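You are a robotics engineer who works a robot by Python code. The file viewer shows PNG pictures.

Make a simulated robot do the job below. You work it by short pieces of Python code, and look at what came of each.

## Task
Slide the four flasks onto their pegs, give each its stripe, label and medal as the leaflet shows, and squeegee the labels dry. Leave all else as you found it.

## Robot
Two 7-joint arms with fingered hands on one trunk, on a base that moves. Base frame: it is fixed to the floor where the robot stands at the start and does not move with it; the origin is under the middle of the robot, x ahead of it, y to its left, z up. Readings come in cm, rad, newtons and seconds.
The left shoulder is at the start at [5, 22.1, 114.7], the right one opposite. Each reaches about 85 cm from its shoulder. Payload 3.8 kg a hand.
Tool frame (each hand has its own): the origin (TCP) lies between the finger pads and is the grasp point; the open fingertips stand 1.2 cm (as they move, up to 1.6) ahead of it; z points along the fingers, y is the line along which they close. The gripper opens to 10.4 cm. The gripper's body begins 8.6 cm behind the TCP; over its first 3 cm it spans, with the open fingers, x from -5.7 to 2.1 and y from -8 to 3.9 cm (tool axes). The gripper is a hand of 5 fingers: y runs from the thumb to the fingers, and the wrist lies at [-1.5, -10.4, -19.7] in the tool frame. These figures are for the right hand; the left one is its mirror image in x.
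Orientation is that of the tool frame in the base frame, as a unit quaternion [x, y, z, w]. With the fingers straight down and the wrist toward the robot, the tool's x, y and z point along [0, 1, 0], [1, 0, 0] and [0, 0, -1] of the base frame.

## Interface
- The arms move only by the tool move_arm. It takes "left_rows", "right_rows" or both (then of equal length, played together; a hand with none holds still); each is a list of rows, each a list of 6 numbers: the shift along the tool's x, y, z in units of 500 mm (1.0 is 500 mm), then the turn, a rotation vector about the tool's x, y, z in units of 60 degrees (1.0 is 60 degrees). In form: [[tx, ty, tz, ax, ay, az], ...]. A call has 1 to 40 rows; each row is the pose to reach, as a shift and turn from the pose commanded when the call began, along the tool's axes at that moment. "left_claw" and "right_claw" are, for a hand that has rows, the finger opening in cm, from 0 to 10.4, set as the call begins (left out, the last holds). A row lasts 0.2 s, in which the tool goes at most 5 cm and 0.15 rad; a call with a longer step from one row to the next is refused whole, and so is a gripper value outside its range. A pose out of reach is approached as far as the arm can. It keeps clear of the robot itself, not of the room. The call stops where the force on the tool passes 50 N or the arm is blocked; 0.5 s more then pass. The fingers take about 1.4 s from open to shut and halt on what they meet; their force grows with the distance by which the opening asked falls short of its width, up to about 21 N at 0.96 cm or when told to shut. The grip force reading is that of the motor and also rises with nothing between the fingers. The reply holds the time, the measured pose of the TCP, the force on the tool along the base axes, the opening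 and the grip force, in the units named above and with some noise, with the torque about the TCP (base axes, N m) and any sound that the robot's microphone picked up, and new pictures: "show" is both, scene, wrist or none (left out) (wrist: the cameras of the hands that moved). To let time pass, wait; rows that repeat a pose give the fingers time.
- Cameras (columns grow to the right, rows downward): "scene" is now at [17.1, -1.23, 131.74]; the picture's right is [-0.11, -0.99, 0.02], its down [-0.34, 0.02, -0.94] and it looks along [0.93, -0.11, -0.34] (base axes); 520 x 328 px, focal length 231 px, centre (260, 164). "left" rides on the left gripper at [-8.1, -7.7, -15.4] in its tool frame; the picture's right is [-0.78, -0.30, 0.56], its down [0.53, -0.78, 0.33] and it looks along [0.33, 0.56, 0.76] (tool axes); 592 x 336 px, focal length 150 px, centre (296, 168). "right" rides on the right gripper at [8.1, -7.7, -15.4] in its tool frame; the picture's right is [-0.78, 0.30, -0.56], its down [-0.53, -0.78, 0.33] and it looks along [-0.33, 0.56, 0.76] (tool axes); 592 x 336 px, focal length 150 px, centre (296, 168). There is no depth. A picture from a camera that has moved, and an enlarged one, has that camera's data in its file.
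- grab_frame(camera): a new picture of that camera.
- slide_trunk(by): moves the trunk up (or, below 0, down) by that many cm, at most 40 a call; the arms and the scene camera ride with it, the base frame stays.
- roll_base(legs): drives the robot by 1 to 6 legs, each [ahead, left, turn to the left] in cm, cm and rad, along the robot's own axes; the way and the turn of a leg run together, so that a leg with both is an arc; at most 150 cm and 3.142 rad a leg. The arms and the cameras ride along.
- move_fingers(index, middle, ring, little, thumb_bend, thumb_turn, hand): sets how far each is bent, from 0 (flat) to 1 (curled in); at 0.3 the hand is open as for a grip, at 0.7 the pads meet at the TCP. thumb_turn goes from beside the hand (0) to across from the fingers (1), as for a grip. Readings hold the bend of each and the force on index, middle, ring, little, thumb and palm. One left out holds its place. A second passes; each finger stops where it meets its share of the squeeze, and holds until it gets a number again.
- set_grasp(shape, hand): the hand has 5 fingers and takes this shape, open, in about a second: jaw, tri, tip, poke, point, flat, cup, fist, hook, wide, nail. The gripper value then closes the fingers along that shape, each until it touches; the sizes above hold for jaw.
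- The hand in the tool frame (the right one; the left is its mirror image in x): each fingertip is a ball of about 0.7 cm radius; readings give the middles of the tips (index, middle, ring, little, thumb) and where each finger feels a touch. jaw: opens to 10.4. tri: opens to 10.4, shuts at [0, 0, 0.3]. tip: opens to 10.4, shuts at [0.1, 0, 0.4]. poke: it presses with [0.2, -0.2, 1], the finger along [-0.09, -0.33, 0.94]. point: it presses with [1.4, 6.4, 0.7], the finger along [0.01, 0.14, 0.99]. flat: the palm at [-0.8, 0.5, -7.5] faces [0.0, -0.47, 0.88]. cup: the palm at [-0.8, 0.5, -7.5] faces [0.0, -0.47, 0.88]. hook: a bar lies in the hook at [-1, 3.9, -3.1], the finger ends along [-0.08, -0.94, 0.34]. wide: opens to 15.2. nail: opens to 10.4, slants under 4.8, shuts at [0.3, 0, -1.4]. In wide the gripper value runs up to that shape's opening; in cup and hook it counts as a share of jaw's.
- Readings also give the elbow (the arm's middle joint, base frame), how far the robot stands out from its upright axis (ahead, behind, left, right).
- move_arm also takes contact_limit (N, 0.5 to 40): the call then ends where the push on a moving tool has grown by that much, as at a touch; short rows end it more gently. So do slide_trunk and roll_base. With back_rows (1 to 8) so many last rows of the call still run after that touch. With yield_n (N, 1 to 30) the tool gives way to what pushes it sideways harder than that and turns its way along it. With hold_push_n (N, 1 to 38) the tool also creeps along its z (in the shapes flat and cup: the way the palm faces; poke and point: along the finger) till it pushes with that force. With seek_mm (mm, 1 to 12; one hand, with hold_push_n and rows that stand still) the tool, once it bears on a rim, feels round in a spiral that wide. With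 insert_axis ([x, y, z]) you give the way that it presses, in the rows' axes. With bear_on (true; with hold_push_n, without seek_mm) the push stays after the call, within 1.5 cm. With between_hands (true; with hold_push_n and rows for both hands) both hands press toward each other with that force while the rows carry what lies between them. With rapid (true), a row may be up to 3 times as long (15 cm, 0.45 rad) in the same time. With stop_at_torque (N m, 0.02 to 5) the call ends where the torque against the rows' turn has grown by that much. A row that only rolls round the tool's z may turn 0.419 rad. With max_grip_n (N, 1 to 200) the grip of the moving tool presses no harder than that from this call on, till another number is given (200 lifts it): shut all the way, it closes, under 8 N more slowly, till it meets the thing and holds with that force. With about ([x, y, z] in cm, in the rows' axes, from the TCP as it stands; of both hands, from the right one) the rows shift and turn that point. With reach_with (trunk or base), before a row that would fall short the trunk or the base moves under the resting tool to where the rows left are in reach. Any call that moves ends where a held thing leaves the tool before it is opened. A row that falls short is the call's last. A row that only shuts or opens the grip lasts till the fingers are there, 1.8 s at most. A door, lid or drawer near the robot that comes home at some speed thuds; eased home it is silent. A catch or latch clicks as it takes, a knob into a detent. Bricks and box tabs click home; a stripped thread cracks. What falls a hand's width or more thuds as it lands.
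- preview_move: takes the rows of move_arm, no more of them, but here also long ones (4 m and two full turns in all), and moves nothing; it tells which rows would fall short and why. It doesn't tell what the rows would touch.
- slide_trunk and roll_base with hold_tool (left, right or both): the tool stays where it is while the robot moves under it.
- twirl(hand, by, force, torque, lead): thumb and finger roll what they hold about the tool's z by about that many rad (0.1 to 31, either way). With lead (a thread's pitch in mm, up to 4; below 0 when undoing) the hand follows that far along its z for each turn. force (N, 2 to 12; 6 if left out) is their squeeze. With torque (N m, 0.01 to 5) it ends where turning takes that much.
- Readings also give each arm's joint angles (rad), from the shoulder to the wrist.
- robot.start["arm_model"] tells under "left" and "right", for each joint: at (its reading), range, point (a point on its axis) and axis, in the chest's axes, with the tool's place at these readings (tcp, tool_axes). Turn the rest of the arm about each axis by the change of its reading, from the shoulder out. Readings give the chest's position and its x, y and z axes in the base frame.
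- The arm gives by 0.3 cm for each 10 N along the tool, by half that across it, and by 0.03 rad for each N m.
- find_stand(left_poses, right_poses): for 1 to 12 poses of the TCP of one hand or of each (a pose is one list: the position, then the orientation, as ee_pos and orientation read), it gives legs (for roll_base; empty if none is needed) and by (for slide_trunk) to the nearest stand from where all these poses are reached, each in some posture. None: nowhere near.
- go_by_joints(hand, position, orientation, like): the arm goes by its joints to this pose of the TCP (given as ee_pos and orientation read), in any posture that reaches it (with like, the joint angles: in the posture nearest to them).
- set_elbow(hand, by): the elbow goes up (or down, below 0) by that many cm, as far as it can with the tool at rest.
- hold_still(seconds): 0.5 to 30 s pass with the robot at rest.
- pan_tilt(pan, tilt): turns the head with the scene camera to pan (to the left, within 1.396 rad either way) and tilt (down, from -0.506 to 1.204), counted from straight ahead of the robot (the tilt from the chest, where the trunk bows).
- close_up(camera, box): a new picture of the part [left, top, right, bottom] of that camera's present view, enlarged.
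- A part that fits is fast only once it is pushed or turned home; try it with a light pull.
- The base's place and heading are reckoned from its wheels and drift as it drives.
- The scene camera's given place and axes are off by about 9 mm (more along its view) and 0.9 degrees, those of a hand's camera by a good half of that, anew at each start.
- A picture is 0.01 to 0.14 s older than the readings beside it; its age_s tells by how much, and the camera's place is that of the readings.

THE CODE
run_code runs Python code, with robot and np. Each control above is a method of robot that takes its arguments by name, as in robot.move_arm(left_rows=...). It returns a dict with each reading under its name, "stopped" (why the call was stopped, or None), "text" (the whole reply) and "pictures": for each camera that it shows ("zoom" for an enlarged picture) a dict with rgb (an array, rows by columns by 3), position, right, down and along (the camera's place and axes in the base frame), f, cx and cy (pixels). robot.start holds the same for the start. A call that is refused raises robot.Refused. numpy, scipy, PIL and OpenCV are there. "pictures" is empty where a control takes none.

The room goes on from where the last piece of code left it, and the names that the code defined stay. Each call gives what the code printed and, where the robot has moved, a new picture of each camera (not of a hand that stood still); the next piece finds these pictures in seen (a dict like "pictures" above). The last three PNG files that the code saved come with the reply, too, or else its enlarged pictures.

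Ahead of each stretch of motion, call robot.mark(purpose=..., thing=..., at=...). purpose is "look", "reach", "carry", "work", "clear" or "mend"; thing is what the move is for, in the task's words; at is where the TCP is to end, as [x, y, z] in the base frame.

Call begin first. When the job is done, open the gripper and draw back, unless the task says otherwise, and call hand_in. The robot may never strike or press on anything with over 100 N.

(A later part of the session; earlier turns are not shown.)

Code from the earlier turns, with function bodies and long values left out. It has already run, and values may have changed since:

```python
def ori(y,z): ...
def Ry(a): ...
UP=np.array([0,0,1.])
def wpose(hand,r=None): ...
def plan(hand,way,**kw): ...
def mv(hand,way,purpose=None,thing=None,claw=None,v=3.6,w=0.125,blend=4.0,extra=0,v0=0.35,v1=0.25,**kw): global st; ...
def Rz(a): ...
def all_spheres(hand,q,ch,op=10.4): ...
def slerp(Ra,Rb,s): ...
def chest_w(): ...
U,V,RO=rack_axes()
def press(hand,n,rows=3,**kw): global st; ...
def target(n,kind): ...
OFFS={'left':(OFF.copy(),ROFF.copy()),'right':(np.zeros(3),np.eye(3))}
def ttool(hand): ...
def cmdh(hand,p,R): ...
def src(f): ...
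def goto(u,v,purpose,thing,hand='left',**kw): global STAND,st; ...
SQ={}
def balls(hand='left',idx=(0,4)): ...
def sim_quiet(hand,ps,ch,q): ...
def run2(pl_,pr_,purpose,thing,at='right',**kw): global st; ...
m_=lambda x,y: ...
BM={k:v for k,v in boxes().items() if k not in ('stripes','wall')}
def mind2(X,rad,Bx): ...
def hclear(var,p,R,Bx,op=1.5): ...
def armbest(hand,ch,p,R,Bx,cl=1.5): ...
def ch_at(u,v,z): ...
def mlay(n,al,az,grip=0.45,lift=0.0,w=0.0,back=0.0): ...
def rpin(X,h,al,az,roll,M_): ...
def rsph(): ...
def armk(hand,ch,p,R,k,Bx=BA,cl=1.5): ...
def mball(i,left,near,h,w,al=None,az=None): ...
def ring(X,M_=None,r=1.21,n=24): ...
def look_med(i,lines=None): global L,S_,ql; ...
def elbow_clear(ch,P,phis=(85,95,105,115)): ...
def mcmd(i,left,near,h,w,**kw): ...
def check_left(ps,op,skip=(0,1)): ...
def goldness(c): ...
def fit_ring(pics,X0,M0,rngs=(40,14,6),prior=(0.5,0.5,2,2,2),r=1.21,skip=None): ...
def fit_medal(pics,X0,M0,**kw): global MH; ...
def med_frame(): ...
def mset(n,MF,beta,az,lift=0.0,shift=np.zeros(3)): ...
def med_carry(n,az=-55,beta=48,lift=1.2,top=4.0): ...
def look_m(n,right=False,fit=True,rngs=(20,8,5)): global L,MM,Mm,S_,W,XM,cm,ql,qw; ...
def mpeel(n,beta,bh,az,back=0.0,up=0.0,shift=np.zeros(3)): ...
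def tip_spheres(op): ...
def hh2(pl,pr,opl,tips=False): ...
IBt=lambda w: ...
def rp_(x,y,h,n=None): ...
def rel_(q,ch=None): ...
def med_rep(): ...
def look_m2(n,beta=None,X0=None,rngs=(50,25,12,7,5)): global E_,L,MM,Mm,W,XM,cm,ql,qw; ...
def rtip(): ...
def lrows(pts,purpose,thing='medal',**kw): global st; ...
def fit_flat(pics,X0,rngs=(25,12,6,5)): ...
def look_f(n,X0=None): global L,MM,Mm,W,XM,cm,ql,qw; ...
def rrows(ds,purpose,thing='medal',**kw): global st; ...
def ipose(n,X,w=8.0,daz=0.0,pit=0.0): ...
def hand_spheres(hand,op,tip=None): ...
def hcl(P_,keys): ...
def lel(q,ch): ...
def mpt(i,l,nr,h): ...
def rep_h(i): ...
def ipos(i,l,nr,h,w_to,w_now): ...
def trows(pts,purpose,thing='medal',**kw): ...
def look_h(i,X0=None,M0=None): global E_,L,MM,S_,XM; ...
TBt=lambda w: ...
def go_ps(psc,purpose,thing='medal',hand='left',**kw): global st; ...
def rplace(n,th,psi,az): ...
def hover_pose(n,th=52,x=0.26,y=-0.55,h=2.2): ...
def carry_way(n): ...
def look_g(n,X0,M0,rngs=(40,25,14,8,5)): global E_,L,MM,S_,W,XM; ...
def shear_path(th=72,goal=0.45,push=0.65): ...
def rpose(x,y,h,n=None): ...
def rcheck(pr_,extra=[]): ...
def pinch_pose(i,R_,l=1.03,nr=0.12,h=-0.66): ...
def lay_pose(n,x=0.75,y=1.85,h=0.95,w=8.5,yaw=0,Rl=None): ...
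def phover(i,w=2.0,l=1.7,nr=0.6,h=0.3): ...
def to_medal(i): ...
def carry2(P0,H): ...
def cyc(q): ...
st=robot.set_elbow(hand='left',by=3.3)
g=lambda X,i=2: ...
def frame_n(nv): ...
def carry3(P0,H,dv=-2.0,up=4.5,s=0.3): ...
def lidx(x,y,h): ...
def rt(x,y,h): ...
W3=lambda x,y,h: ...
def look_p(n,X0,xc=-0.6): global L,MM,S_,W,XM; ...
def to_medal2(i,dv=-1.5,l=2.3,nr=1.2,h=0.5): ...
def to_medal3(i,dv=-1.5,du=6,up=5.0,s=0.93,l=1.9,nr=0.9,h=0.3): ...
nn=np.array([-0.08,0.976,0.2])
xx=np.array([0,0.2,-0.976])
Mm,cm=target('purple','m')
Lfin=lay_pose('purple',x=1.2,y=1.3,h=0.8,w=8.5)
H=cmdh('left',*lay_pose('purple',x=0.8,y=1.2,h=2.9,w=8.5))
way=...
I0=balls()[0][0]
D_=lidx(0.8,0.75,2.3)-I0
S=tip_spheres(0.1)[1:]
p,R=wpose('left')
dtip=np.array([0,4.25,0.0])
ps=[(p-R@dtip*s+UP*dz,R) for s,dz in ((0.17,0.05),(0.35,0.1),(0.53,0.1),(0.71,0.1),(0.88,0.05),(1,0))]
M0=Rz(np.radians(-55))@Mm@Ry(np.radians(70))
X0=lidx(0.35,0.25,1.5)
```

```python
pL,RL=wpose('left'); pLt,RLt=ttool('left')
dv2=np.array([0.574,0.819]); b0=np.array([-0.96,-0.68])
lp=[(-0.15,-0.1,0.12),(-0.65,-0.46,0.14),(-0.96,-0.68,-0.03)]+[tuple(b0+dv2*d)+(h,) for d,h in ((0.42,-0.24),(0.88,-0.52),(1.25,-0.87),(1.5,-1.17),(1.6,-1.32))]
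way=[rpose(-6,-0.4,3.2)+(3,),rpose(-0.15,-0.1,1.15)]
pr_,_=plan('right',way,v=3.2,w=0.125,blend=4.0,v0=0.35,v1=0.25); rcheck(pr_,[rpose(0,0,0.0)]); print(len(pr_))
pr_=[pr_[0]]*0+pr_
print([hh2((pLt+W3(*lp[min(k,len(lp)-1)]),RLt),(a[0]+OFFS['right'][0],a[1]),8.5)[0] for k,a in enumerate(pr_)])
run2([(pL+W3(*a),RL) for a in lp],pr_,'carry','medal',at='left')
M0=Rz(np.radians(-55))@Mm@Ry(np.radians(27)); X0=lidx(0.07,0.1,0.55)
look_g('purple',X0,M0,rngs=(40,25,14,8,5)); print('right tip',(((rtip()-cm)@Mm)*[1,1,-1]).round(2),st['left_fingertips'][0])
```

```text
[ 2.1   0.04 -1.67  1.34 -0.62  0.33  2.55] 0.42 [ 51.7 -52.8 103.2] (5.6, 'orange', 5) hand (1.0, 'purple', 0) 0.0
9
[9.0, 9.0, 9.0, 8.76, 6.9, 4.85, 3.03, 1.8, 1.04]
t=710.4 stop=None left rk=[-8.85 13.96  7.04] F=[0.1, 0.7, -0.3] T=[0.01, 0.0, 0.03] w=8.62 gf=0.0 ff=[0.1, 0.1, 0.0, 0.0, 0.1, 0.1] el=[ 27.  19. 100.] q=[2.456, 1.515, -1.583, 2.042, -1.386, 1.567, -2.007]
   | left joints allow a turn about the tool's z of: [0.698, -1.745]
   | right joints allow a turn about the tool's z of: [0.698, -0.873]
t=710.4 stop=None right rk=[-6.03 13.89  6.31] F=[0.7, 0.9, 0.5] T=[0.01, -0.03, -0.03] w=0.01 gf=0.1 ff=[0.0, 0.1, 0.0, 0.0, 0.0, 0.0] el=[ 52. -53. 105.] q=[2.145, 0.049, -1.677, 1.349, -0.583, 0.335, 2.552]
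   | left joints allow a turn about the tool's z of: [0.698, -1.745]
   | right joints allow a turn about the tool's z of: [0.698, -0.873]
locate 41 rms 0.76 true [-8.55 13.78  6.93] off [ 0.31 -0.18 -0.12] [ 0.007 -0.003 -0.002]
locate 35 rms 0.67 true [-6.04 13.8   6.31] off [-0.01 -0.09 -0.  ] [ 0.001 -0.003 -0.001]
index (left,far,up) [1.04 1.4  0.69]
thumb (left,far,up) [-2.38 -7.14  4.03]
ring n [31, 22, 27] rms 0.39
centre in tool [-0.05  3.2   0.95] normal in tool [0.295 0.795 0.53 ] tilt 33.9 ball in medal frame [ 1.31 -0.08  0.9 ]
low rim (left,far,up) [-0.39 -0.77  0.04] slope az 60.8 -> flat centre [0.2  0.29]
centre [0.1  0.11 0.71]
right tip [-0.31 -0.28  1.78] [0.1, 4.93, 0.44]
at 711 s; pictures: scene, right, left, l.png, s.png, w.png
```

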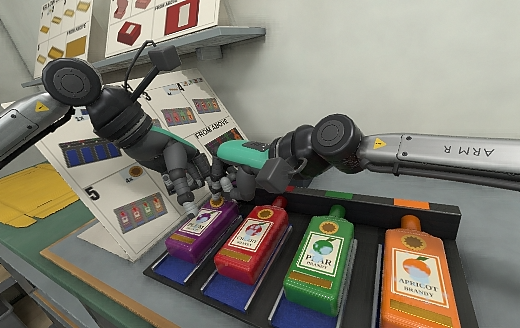

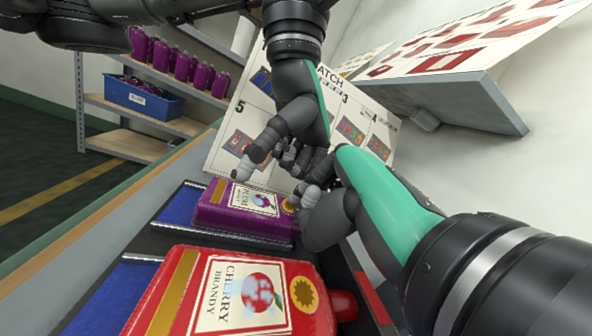

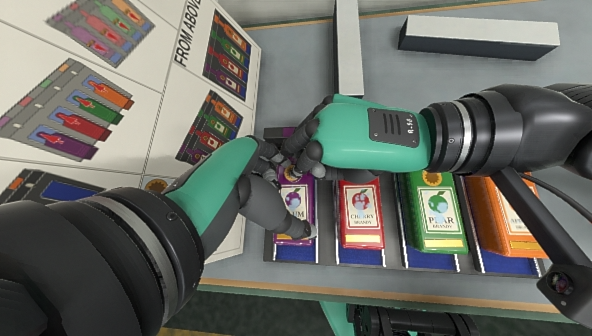

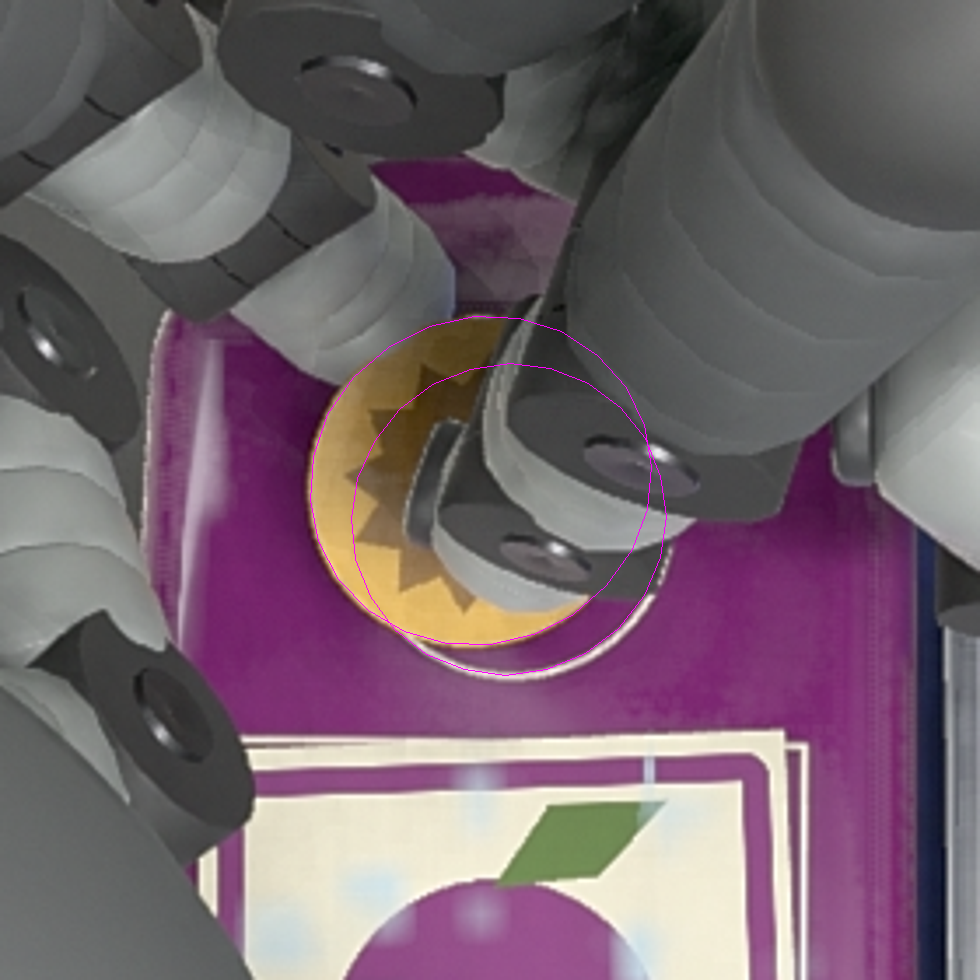

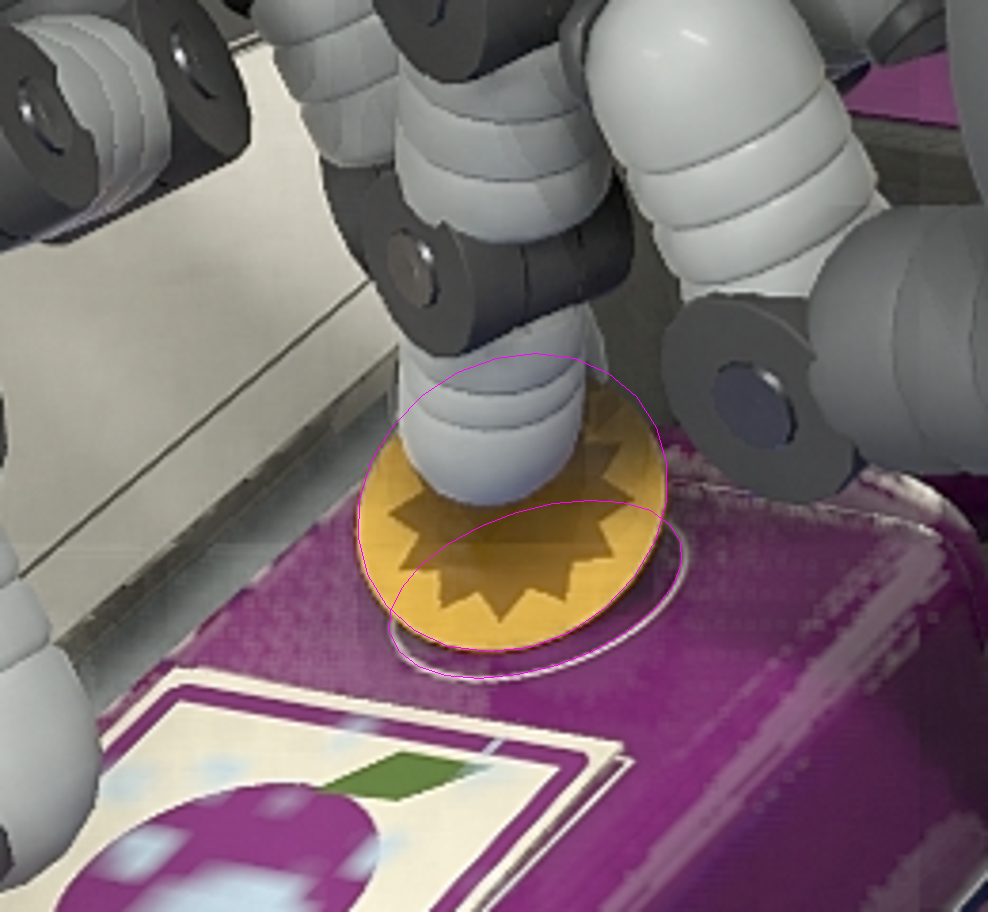

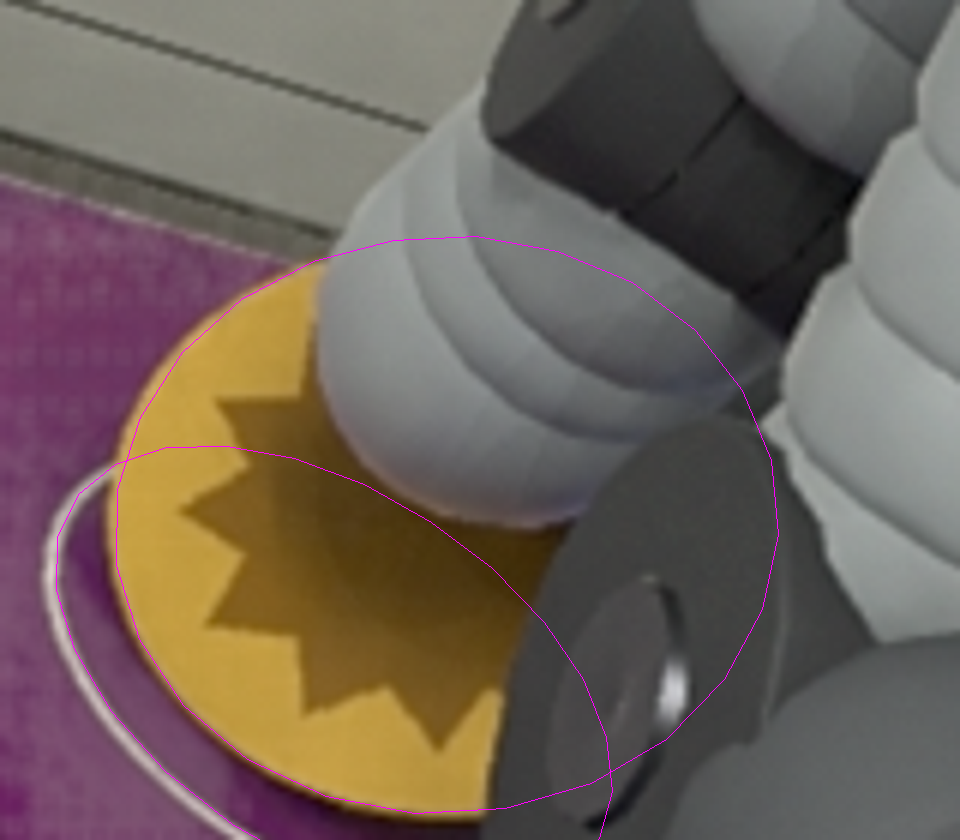

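```python
pL,RL=wpose('left'); pR,RR=wpose('right')
rp=[(0.25,0.18,-0.1),(0.42,0.3,-0.35),(0.45,0.33,-0.58),(0.44,0.32,-0.76),(0.42,0.3,-0.89),(0.4,0.28,-0.96)]
lp=[(0,0,0),(0,0,0),(0,0,0),(0.03,0.05,0),(0.09,0.16,0),(0.15,0.27,0.02)]
run2([(pL+W3(*a),RL) for a in lp],[(pR+W3(*a),RR) for a in rp],'work','medal',at='right')
look_m('purple',right=True,fit=False); print('right tip',(((rtip()-cm)@Mm)*[1,1,-1]).round(2))
```

```text
t=712.4 stop=None left rk=[-8.34 13.99  7.05] F=[0.2, 0.6, -0.4] T=[-0.04, -0.01, 0.0] w=8.76 gf=0.0 ff=[0.0, 0.0, 0.1, 0.0, 0.1, 0.1] el=[ 28.  19. 101.] q=[2.452, 1.504, -1.583, 2.026, -1.388, 1.564, -2.014]
   | left joints allow a turn about the tool's z of: [0.698, -1.745]
   | right joints allow a turn about the tool's z of: [0.698, -0.873]
t=712.4 stop=None right rk=[-5.79 14.2   5.42] F=[-0.2, -0.1, -0.8] T=[0.0, 0.03, 0.01] w=0.01 gf=0.1 ff=[0.0, 0.0, 0.0, 0.0, 0.0, 0.0] el=[ 52. -52. 104.] q=[2.122, 0.033, -1.677, 1.328, -0.585, 0.333, 2.534]
   | left joints allow a turn about the tool's z of: [0.698, -1.745]
   | right joints allow a turn about the tool's z of: [0.698, -0.873]
locate 57 rms 0.64 true [-8.16 13.91  7.13] off [ 0.18 -0.08  0.08] [ 0.004 -0.003  0.   ]
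locate 38 rms 0.6 true [-5.77 14.21  5.5 ] off [0.03 0.01 0.08] [ 0.003 -0.003 -0.001]
index (left,far,up) [1.17 1.78 0.89]
thumb (left,far,up) [-2.26 -6.74  4.25]
right tip [ 0.1  -0.    0.97]
at 712 s; pictures: scene, right, left, l.png, s.png, w.png
```

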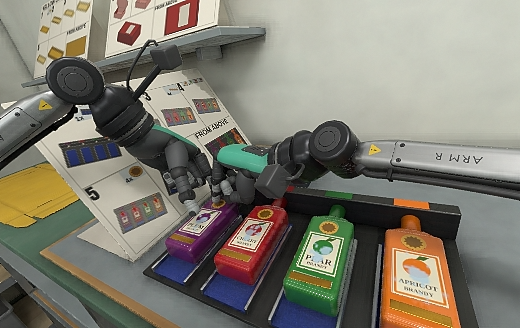

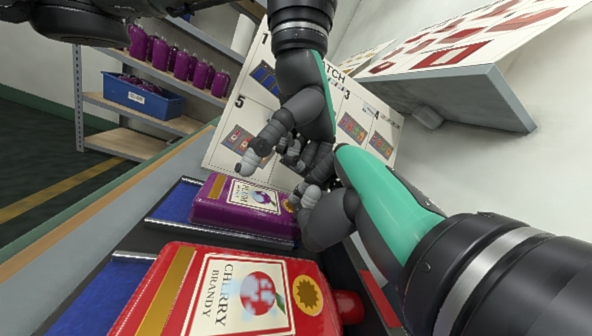

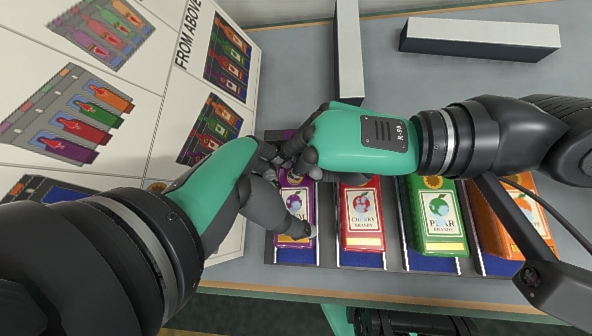

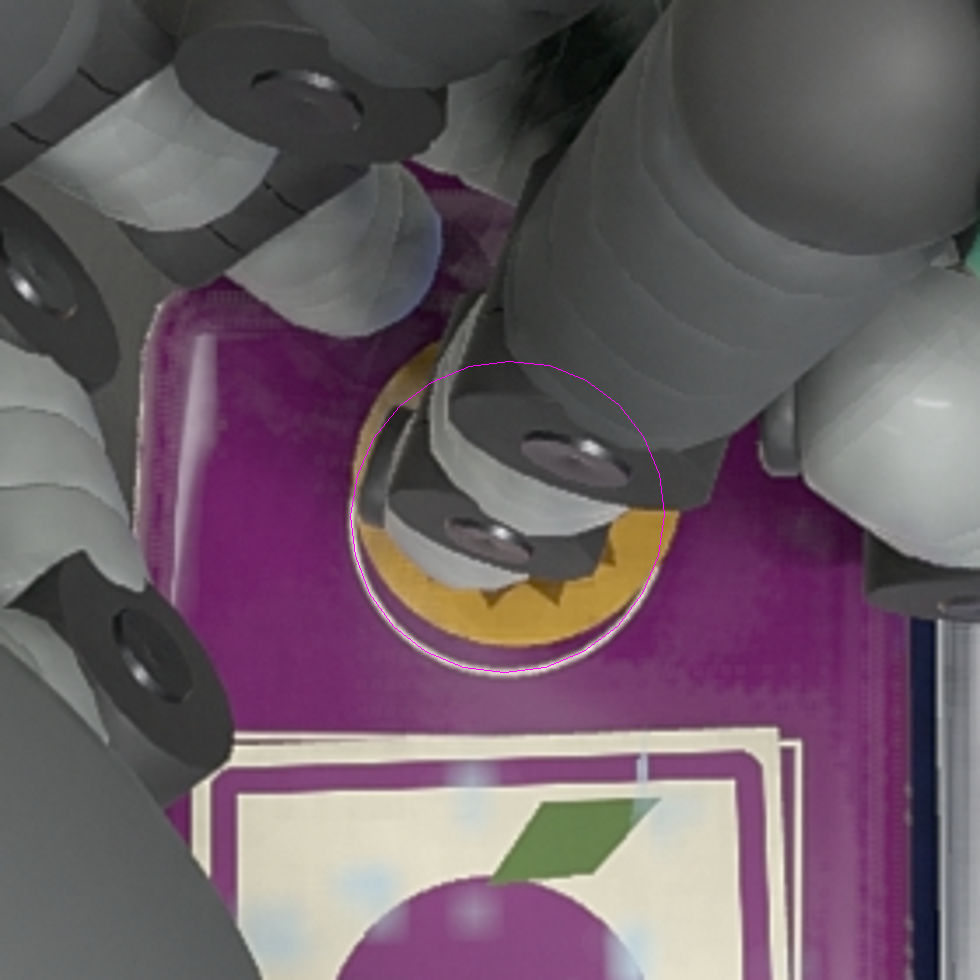

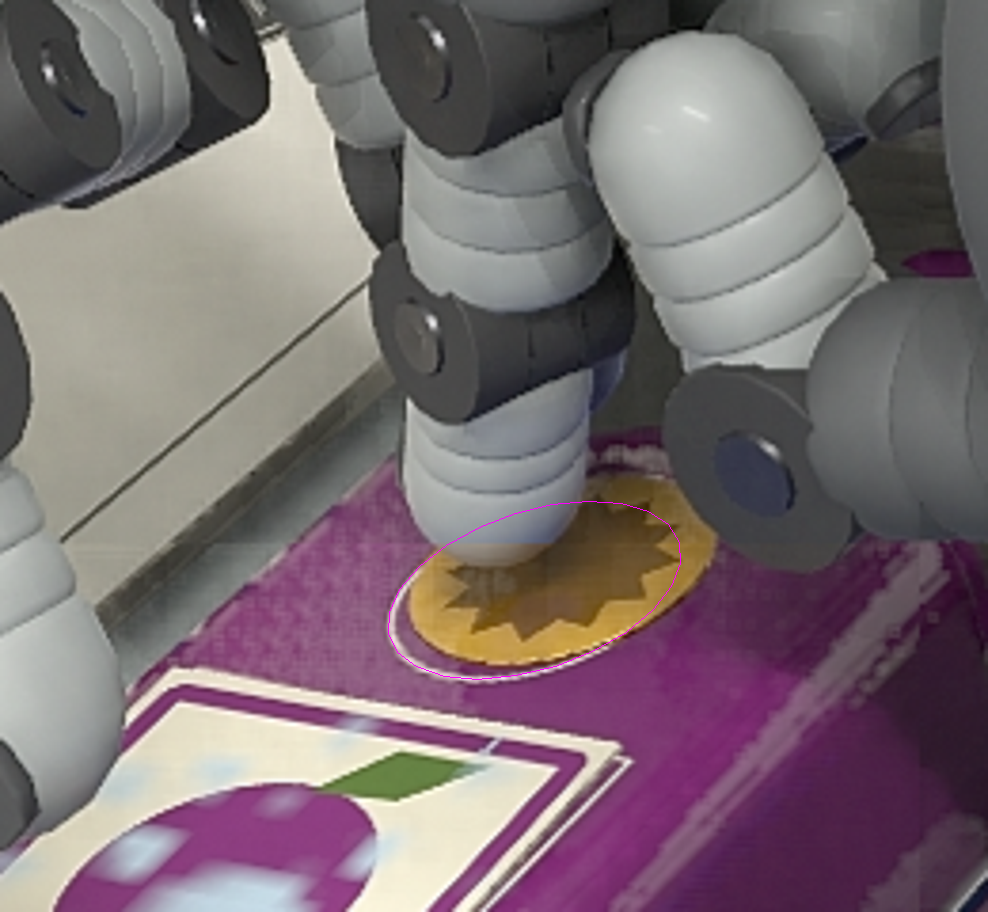

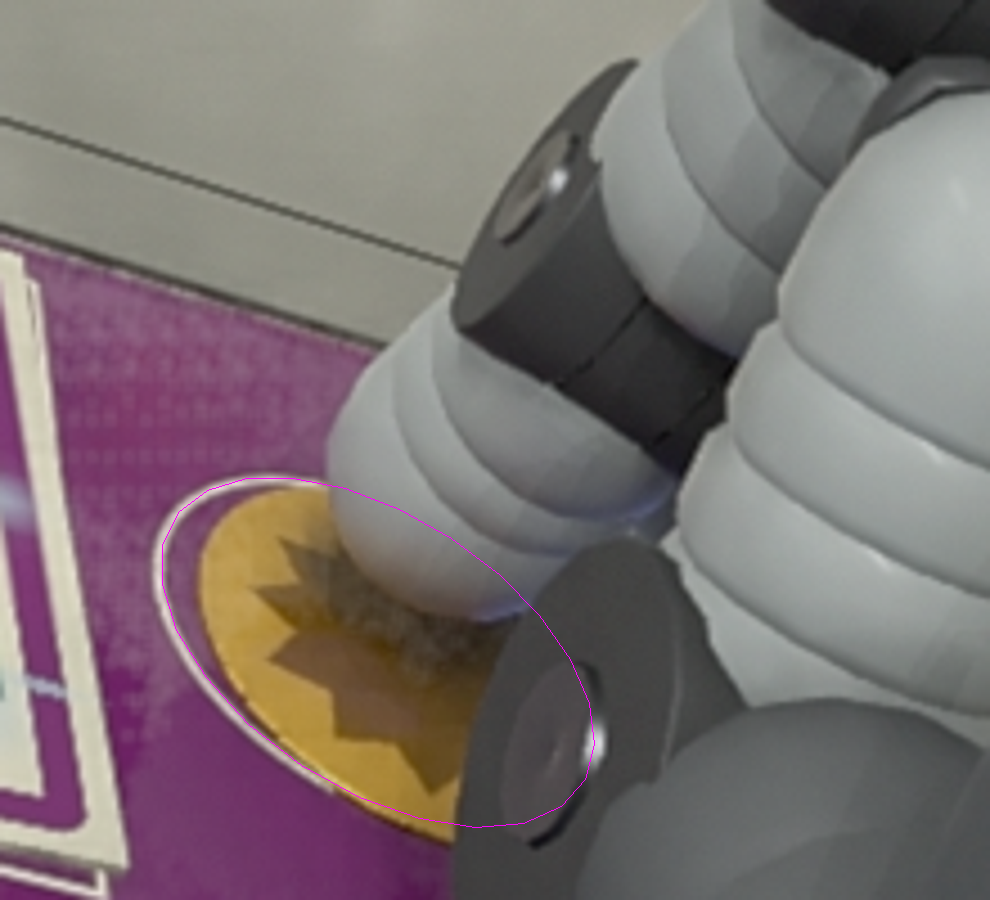

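```python
pL,RL=wpose('left'); pR,RR=wpose('right')
lp=[(0.15,0.0,0.1),(0.6,-0.1,0.5),(1.1,-0.3,1.0),(1.3,-0.4,1.3)]
rp=[(-0.03,0.05,-0.1),(-0.06,0.12,-0.2),(-0.08,0.15,-0.25),(-0.08,0.15,-0.27)]
run2([(pL+W3(*a),RL) for a in lp],[(pR+W3(*a),RR) for a in rp],'reach','medal',at='right')
look_p('purple',lidx(-0.05,0.26,0.03),xc=0)
```

```text
t=713.5 stop=None left rk=[-8.92 15.25  8.45] F=[-0.7, 0.9, 0.0] T=[0.03, -0.03, 0.01] w=8.75 gf=0.0 ff=[0.0, 0.1, 0.0, 0.0, 0.0, 0.1] el=[ 27.  19. 101.] q=[2.466, 1.518, -1.553, 1.998, -1.37, 1.609, -2.047]
   | left joints allow a turn about the tool's z of: [0.698, -1.222]
   | right joints allow a turn about the tool's z of: [0.698, -0.873]
t=713.5 stop=None right rk=[-5.54 14.01  5.19] F=[-0.1, -0.6, 0.4] T=[0.04, 0.0, -0.01] w=0.01 gf=0.1 ff=[0.1, 0.1, 0.0, 0.1, 0.0, 0.0] el=[ 52. -52. 104.] q=[2.114, 0.037, -1.674, 1.326, -0.586, 0.337, 2.524]
   | left joints allow a turn about the tool's z of: [0.698, -1.222]
   | right joints allow a turn about the tool's z of: [0.698, -0.873]
locate 55 rms 0.8 true [-8.77 15.22  8.25] off [ 0.15 -0.03 -0.2 ] [ 0.008 -0.002  0.001]
locate 39 rms 0.6 true [-5.57 14.05  5.25] off [-0.02  0.04  0.06] [-0.    -0.003 -0.002]
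index (left,far,up) [2.5  1.18 2.02]
thumb (left,far,up) [-0.95 -7.34  5.36]
ring n [26, 39] rms 0.56
flat medal (left,far,up) [-0.09  0.27  0.02] tilt 0.4
right tip [-0.06  0.2   0.72]
at 714 s; pictures: scene, left, l.png, s.png, w.png
```

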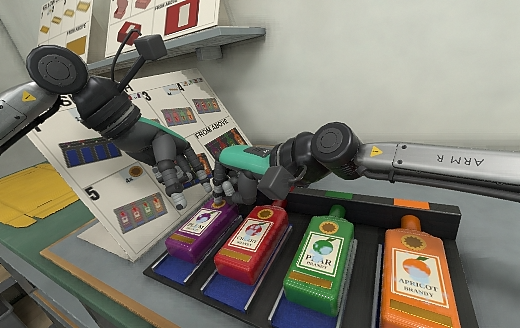

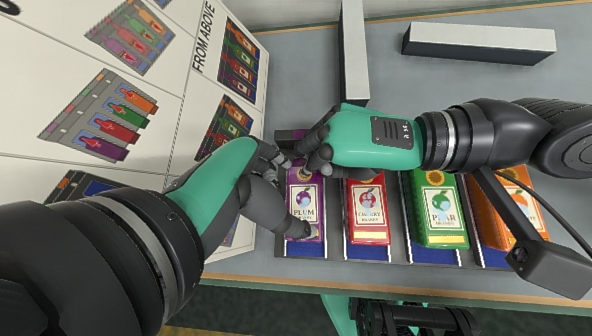

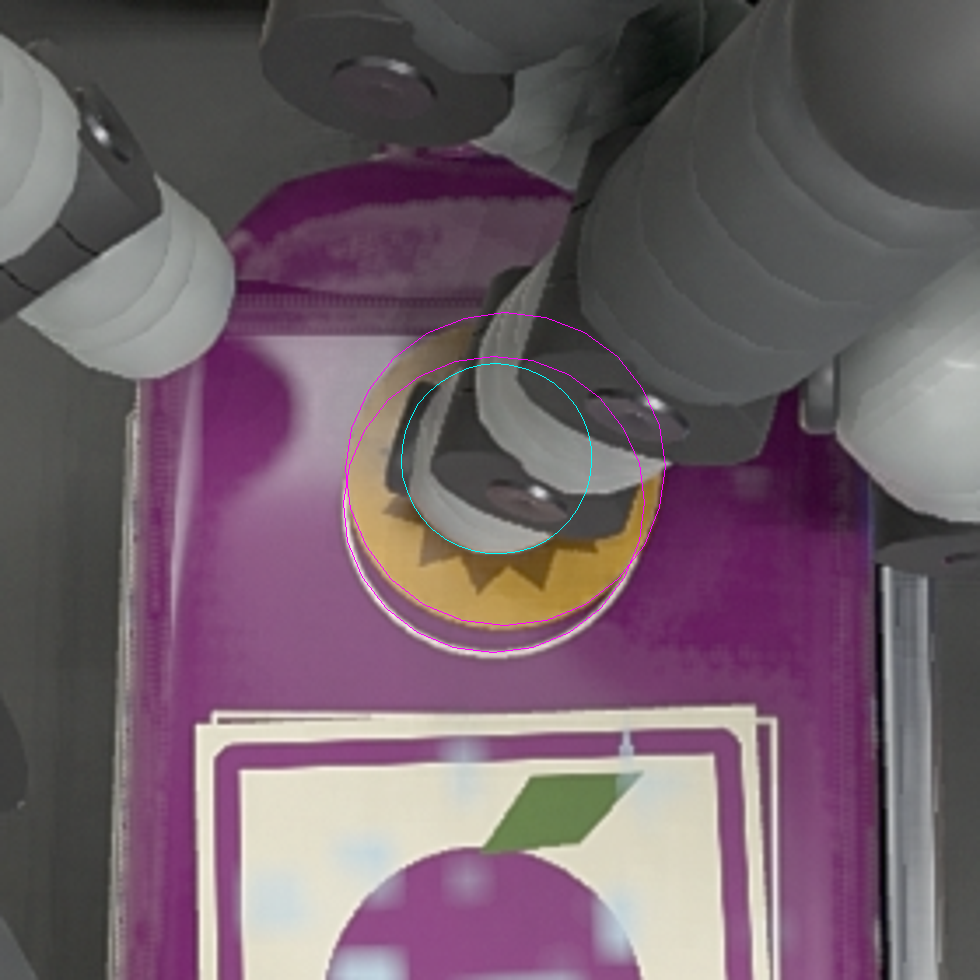

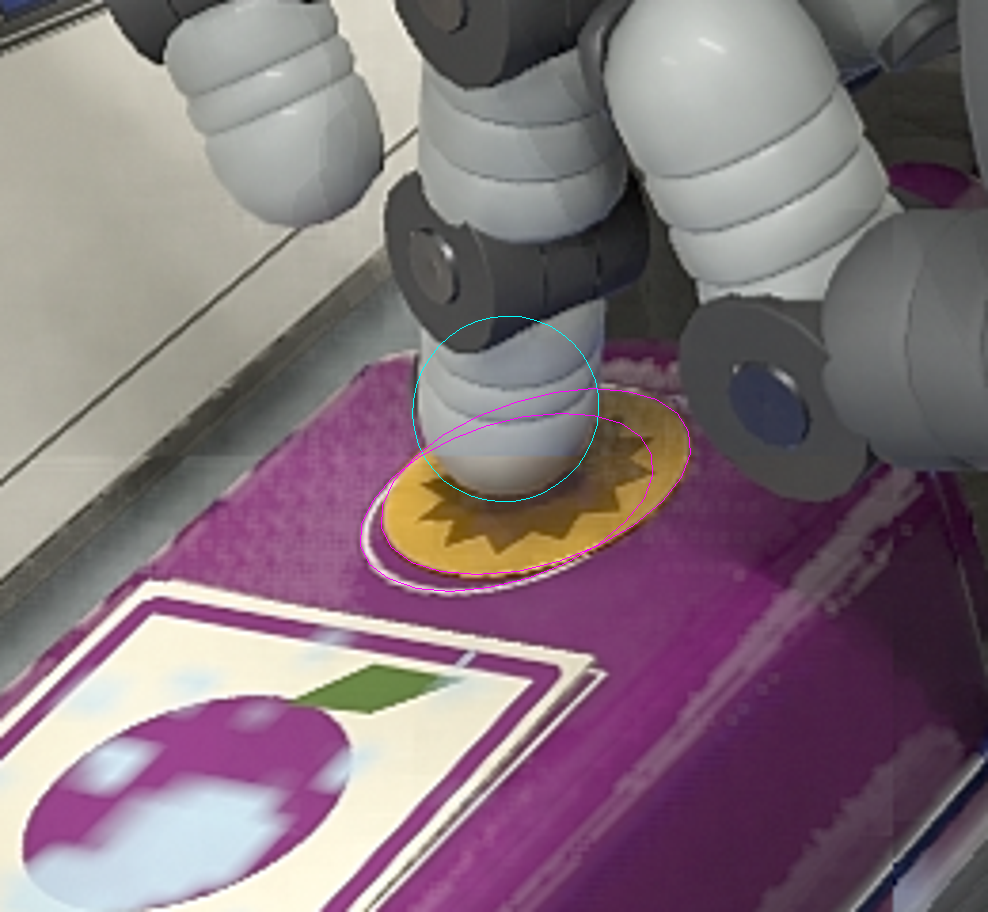

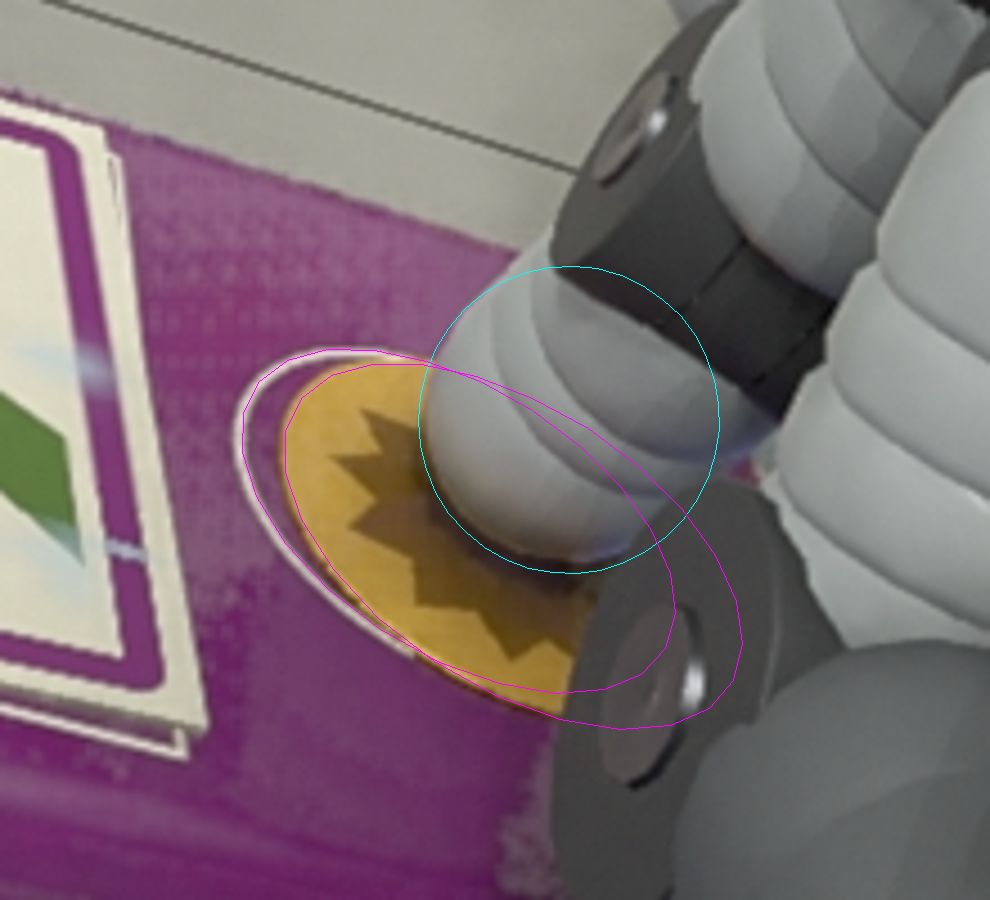

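```python
for k,dz in enumerate((-0.08,-0.04,-0.04,-0.04)):
    rrows([(0,0,dz)],'reach')
    f_=st['right_finger forces'][0]; tch=st.get('right_touch')
    print(k,f_,tch)
    if f_>=0.2 or tch: break
```

```text
t=714.0 stop=None right rk=[-5.51 14.11  5.08] F=[-0.5, 0.1, -0.3] T=[-0.01, 0.0, -0.02] w=0.01 gf=0.0 ff=[0.6, 0.0, 0.0, 0.0, 0.1, 0.0] el=[ 52. -52. 103.] q=[2.11, 0.037, -1.674, 1.325, -0.586, 0.337, 2.52]
   | right_touch: [[0.09, -0.25, 0.78], -, -, -, -]
   | right joints allow a turn about the tool's z of: [0.698, -0.873]
0 0.6 [[0.09, -0.25, 0.78], None, None, None, None]
at 714 s; pictures: scene
```

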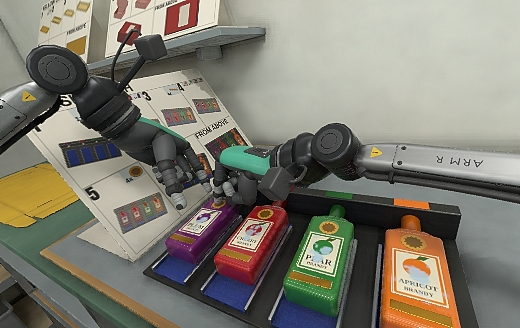

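```python
rrows([(0.04,-0.13,0.01),(0.09,-0.29,0.01)],'work')
look_p('purple',lidx(-0.04,0.12,0.03),xc=0)
```

```text
t=714.7 stop=None right rk=[-5.87 14.19  5.04] F=[0.4, -0.6, 0.8] T=[-0.01, 0.02, 0.01] w=0.01 gf=0.0 ff=[1.2, 0.0, 0.0, 0.1, 0.0, 0.1] el=[ 52. -52. 104.] q=[2.115, 0.035, -1.681, 1.335, -0.586, 0.326, 2.527]
   | right_touch: [[0.14, -0.32, 0.81], -, -, -, -]
   | right joints allow a turn about the tool's z of: [0.698, -0.873]
locate 46 rms 0.86 true [-8.75 15.2   8.34] off [ 0.16 -0.05 -0.12] [ 0.008 -0.004 -0.001]
locate 35 rms 0.64 true [-5.77 14.19  5.05] off [ 0.11 -0.    0.01] [ 0.    -0.002 -0.002]
index (left,far,up) [2.47 1.2  2.11]
thumb (left,far,up) [-0.97 -7.33  5.43]
ring n [29, 37] rms 0.77
flat medal (left,far,up) [-0.1   0.2   0.03] tilt 0.5
right tip [ 0.08 -0.    0.52]
at 715 s; pictures: scene, right, l.png, s.png, w.png
```

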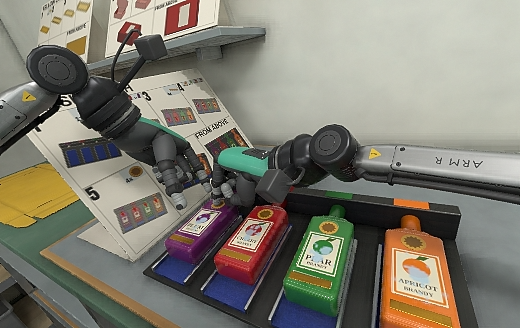

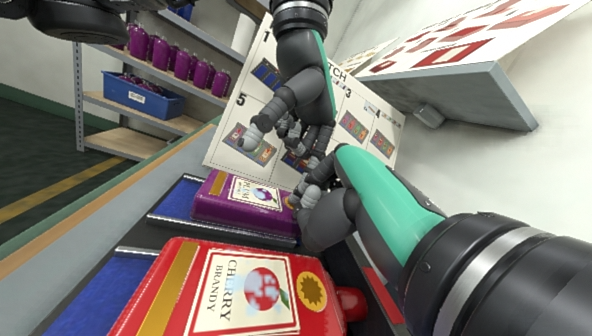

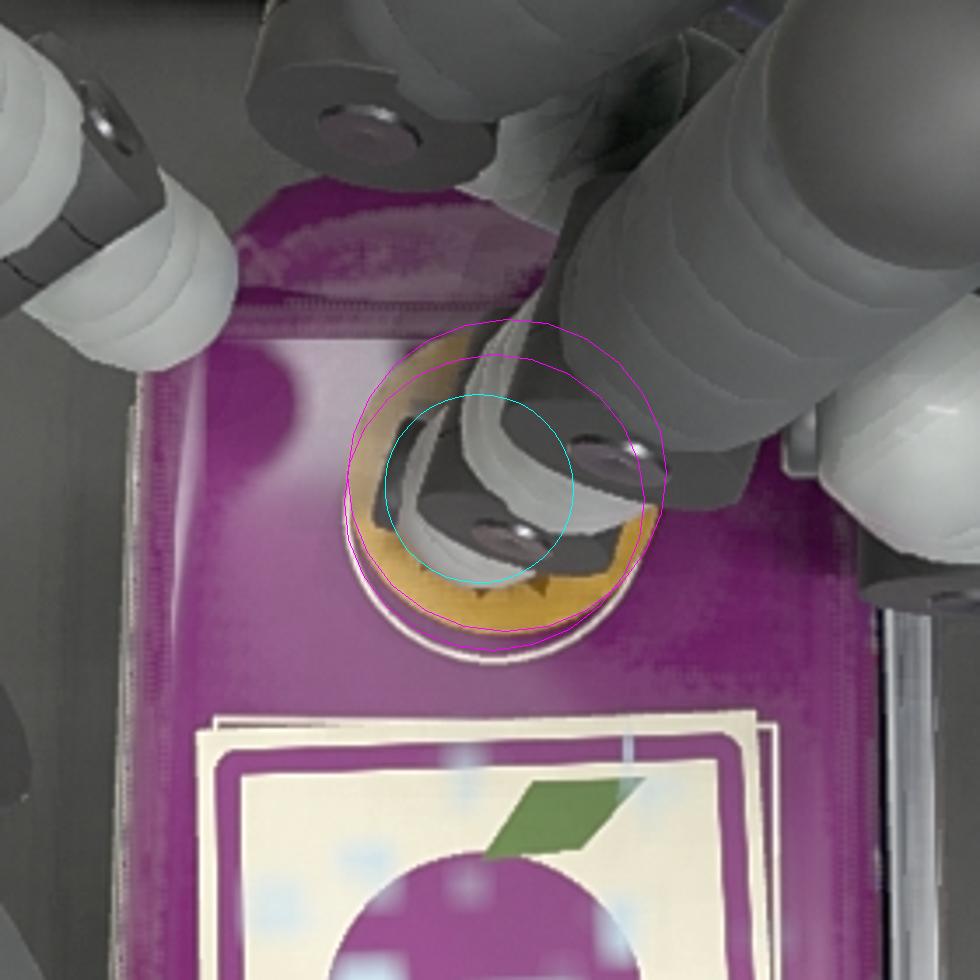

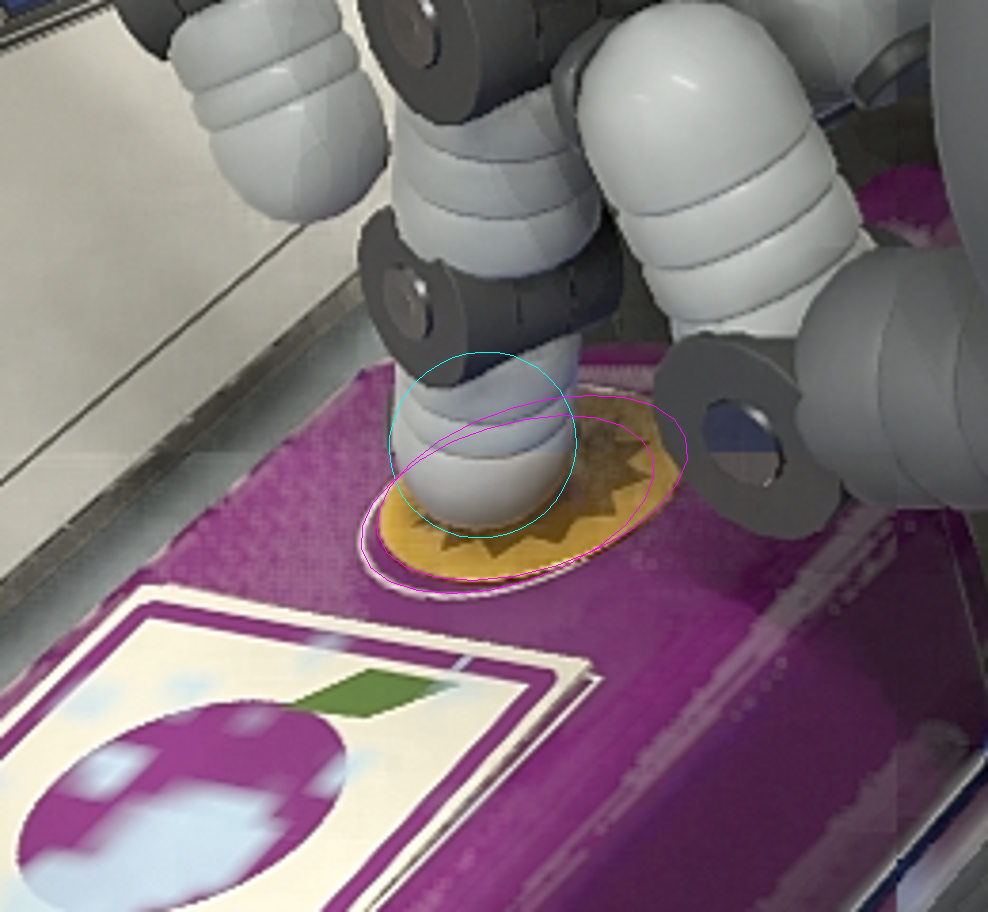

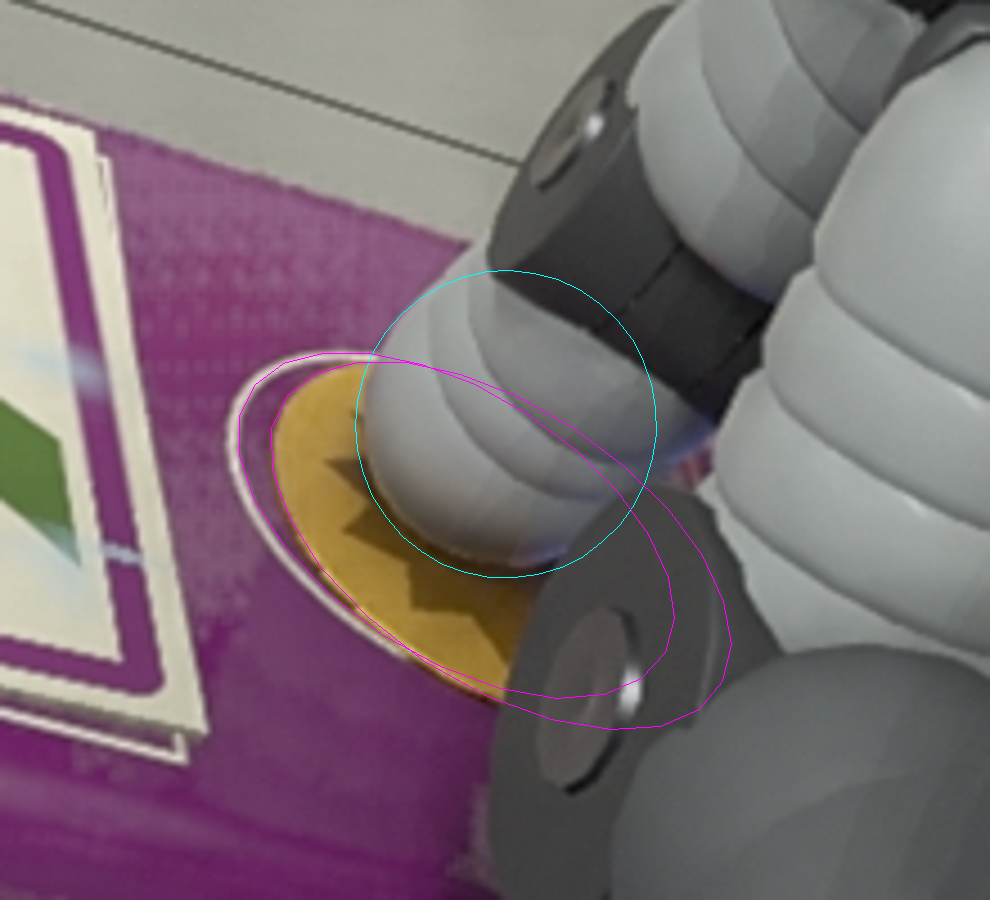

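```python
rrows([(-0.02,0.08,-0.2),(-0.03,0.18,-0.5),(-0.03,0.25,-0.78),(-0.03,0.25,-0.78),(-0.03,0.25,-0.78)],'work')
print(SQ); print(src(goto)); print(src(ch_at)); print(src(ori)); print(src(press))
```

```text
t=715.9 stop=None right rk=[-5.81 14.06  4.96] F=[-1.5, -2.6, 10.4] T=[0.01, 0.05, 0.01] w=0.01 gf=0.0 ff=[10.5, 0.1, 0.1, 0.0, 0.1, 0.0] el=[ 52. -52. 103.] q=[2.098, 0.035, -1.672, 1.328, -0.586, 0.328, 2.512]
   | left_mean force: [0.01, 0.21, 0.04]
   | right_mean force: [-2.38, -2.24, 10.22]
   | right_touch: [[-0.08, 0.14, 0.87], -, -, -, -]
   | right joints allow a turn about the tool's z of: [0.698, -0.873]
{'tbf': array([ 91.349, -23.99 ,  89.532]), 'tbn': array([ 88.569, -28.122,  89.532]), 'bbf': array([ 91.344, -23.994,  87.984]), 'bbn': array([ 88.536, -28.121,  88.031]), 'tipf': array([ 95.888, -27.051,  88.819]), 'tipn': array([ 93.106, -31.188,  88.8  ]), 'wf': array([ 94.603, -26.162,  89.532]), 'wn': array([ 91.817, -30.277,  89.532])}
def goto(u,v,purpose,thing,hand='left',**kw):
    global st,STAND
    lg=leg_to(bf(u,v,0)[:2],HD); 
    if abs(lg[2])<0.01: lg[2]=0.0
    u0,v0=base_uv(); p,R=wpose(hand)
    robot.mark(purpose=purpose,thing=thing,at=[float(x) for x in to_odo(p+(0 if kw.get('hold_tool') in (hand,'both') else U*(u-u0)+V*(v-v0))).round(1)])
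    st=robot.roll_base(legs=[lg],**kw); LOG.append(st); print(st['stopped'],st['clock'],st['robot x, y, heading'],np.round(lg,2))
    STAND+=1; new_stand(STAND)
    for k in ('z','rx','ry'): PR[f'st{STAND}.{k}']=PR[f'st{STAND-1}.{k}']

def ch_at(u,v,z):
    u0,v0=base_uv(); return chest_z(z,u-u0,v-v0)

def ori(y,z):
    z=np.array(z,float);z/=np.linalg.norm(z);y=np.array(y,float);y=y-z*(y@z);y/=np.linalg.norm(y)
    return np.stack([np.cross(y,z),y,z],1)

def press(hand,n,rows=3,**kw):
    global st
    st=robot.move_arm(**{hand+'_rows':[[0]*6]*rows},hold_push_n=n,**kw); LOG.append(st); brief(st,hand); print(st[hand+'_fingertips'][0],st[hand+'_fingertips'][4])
at 716 s; pictures: scene
```

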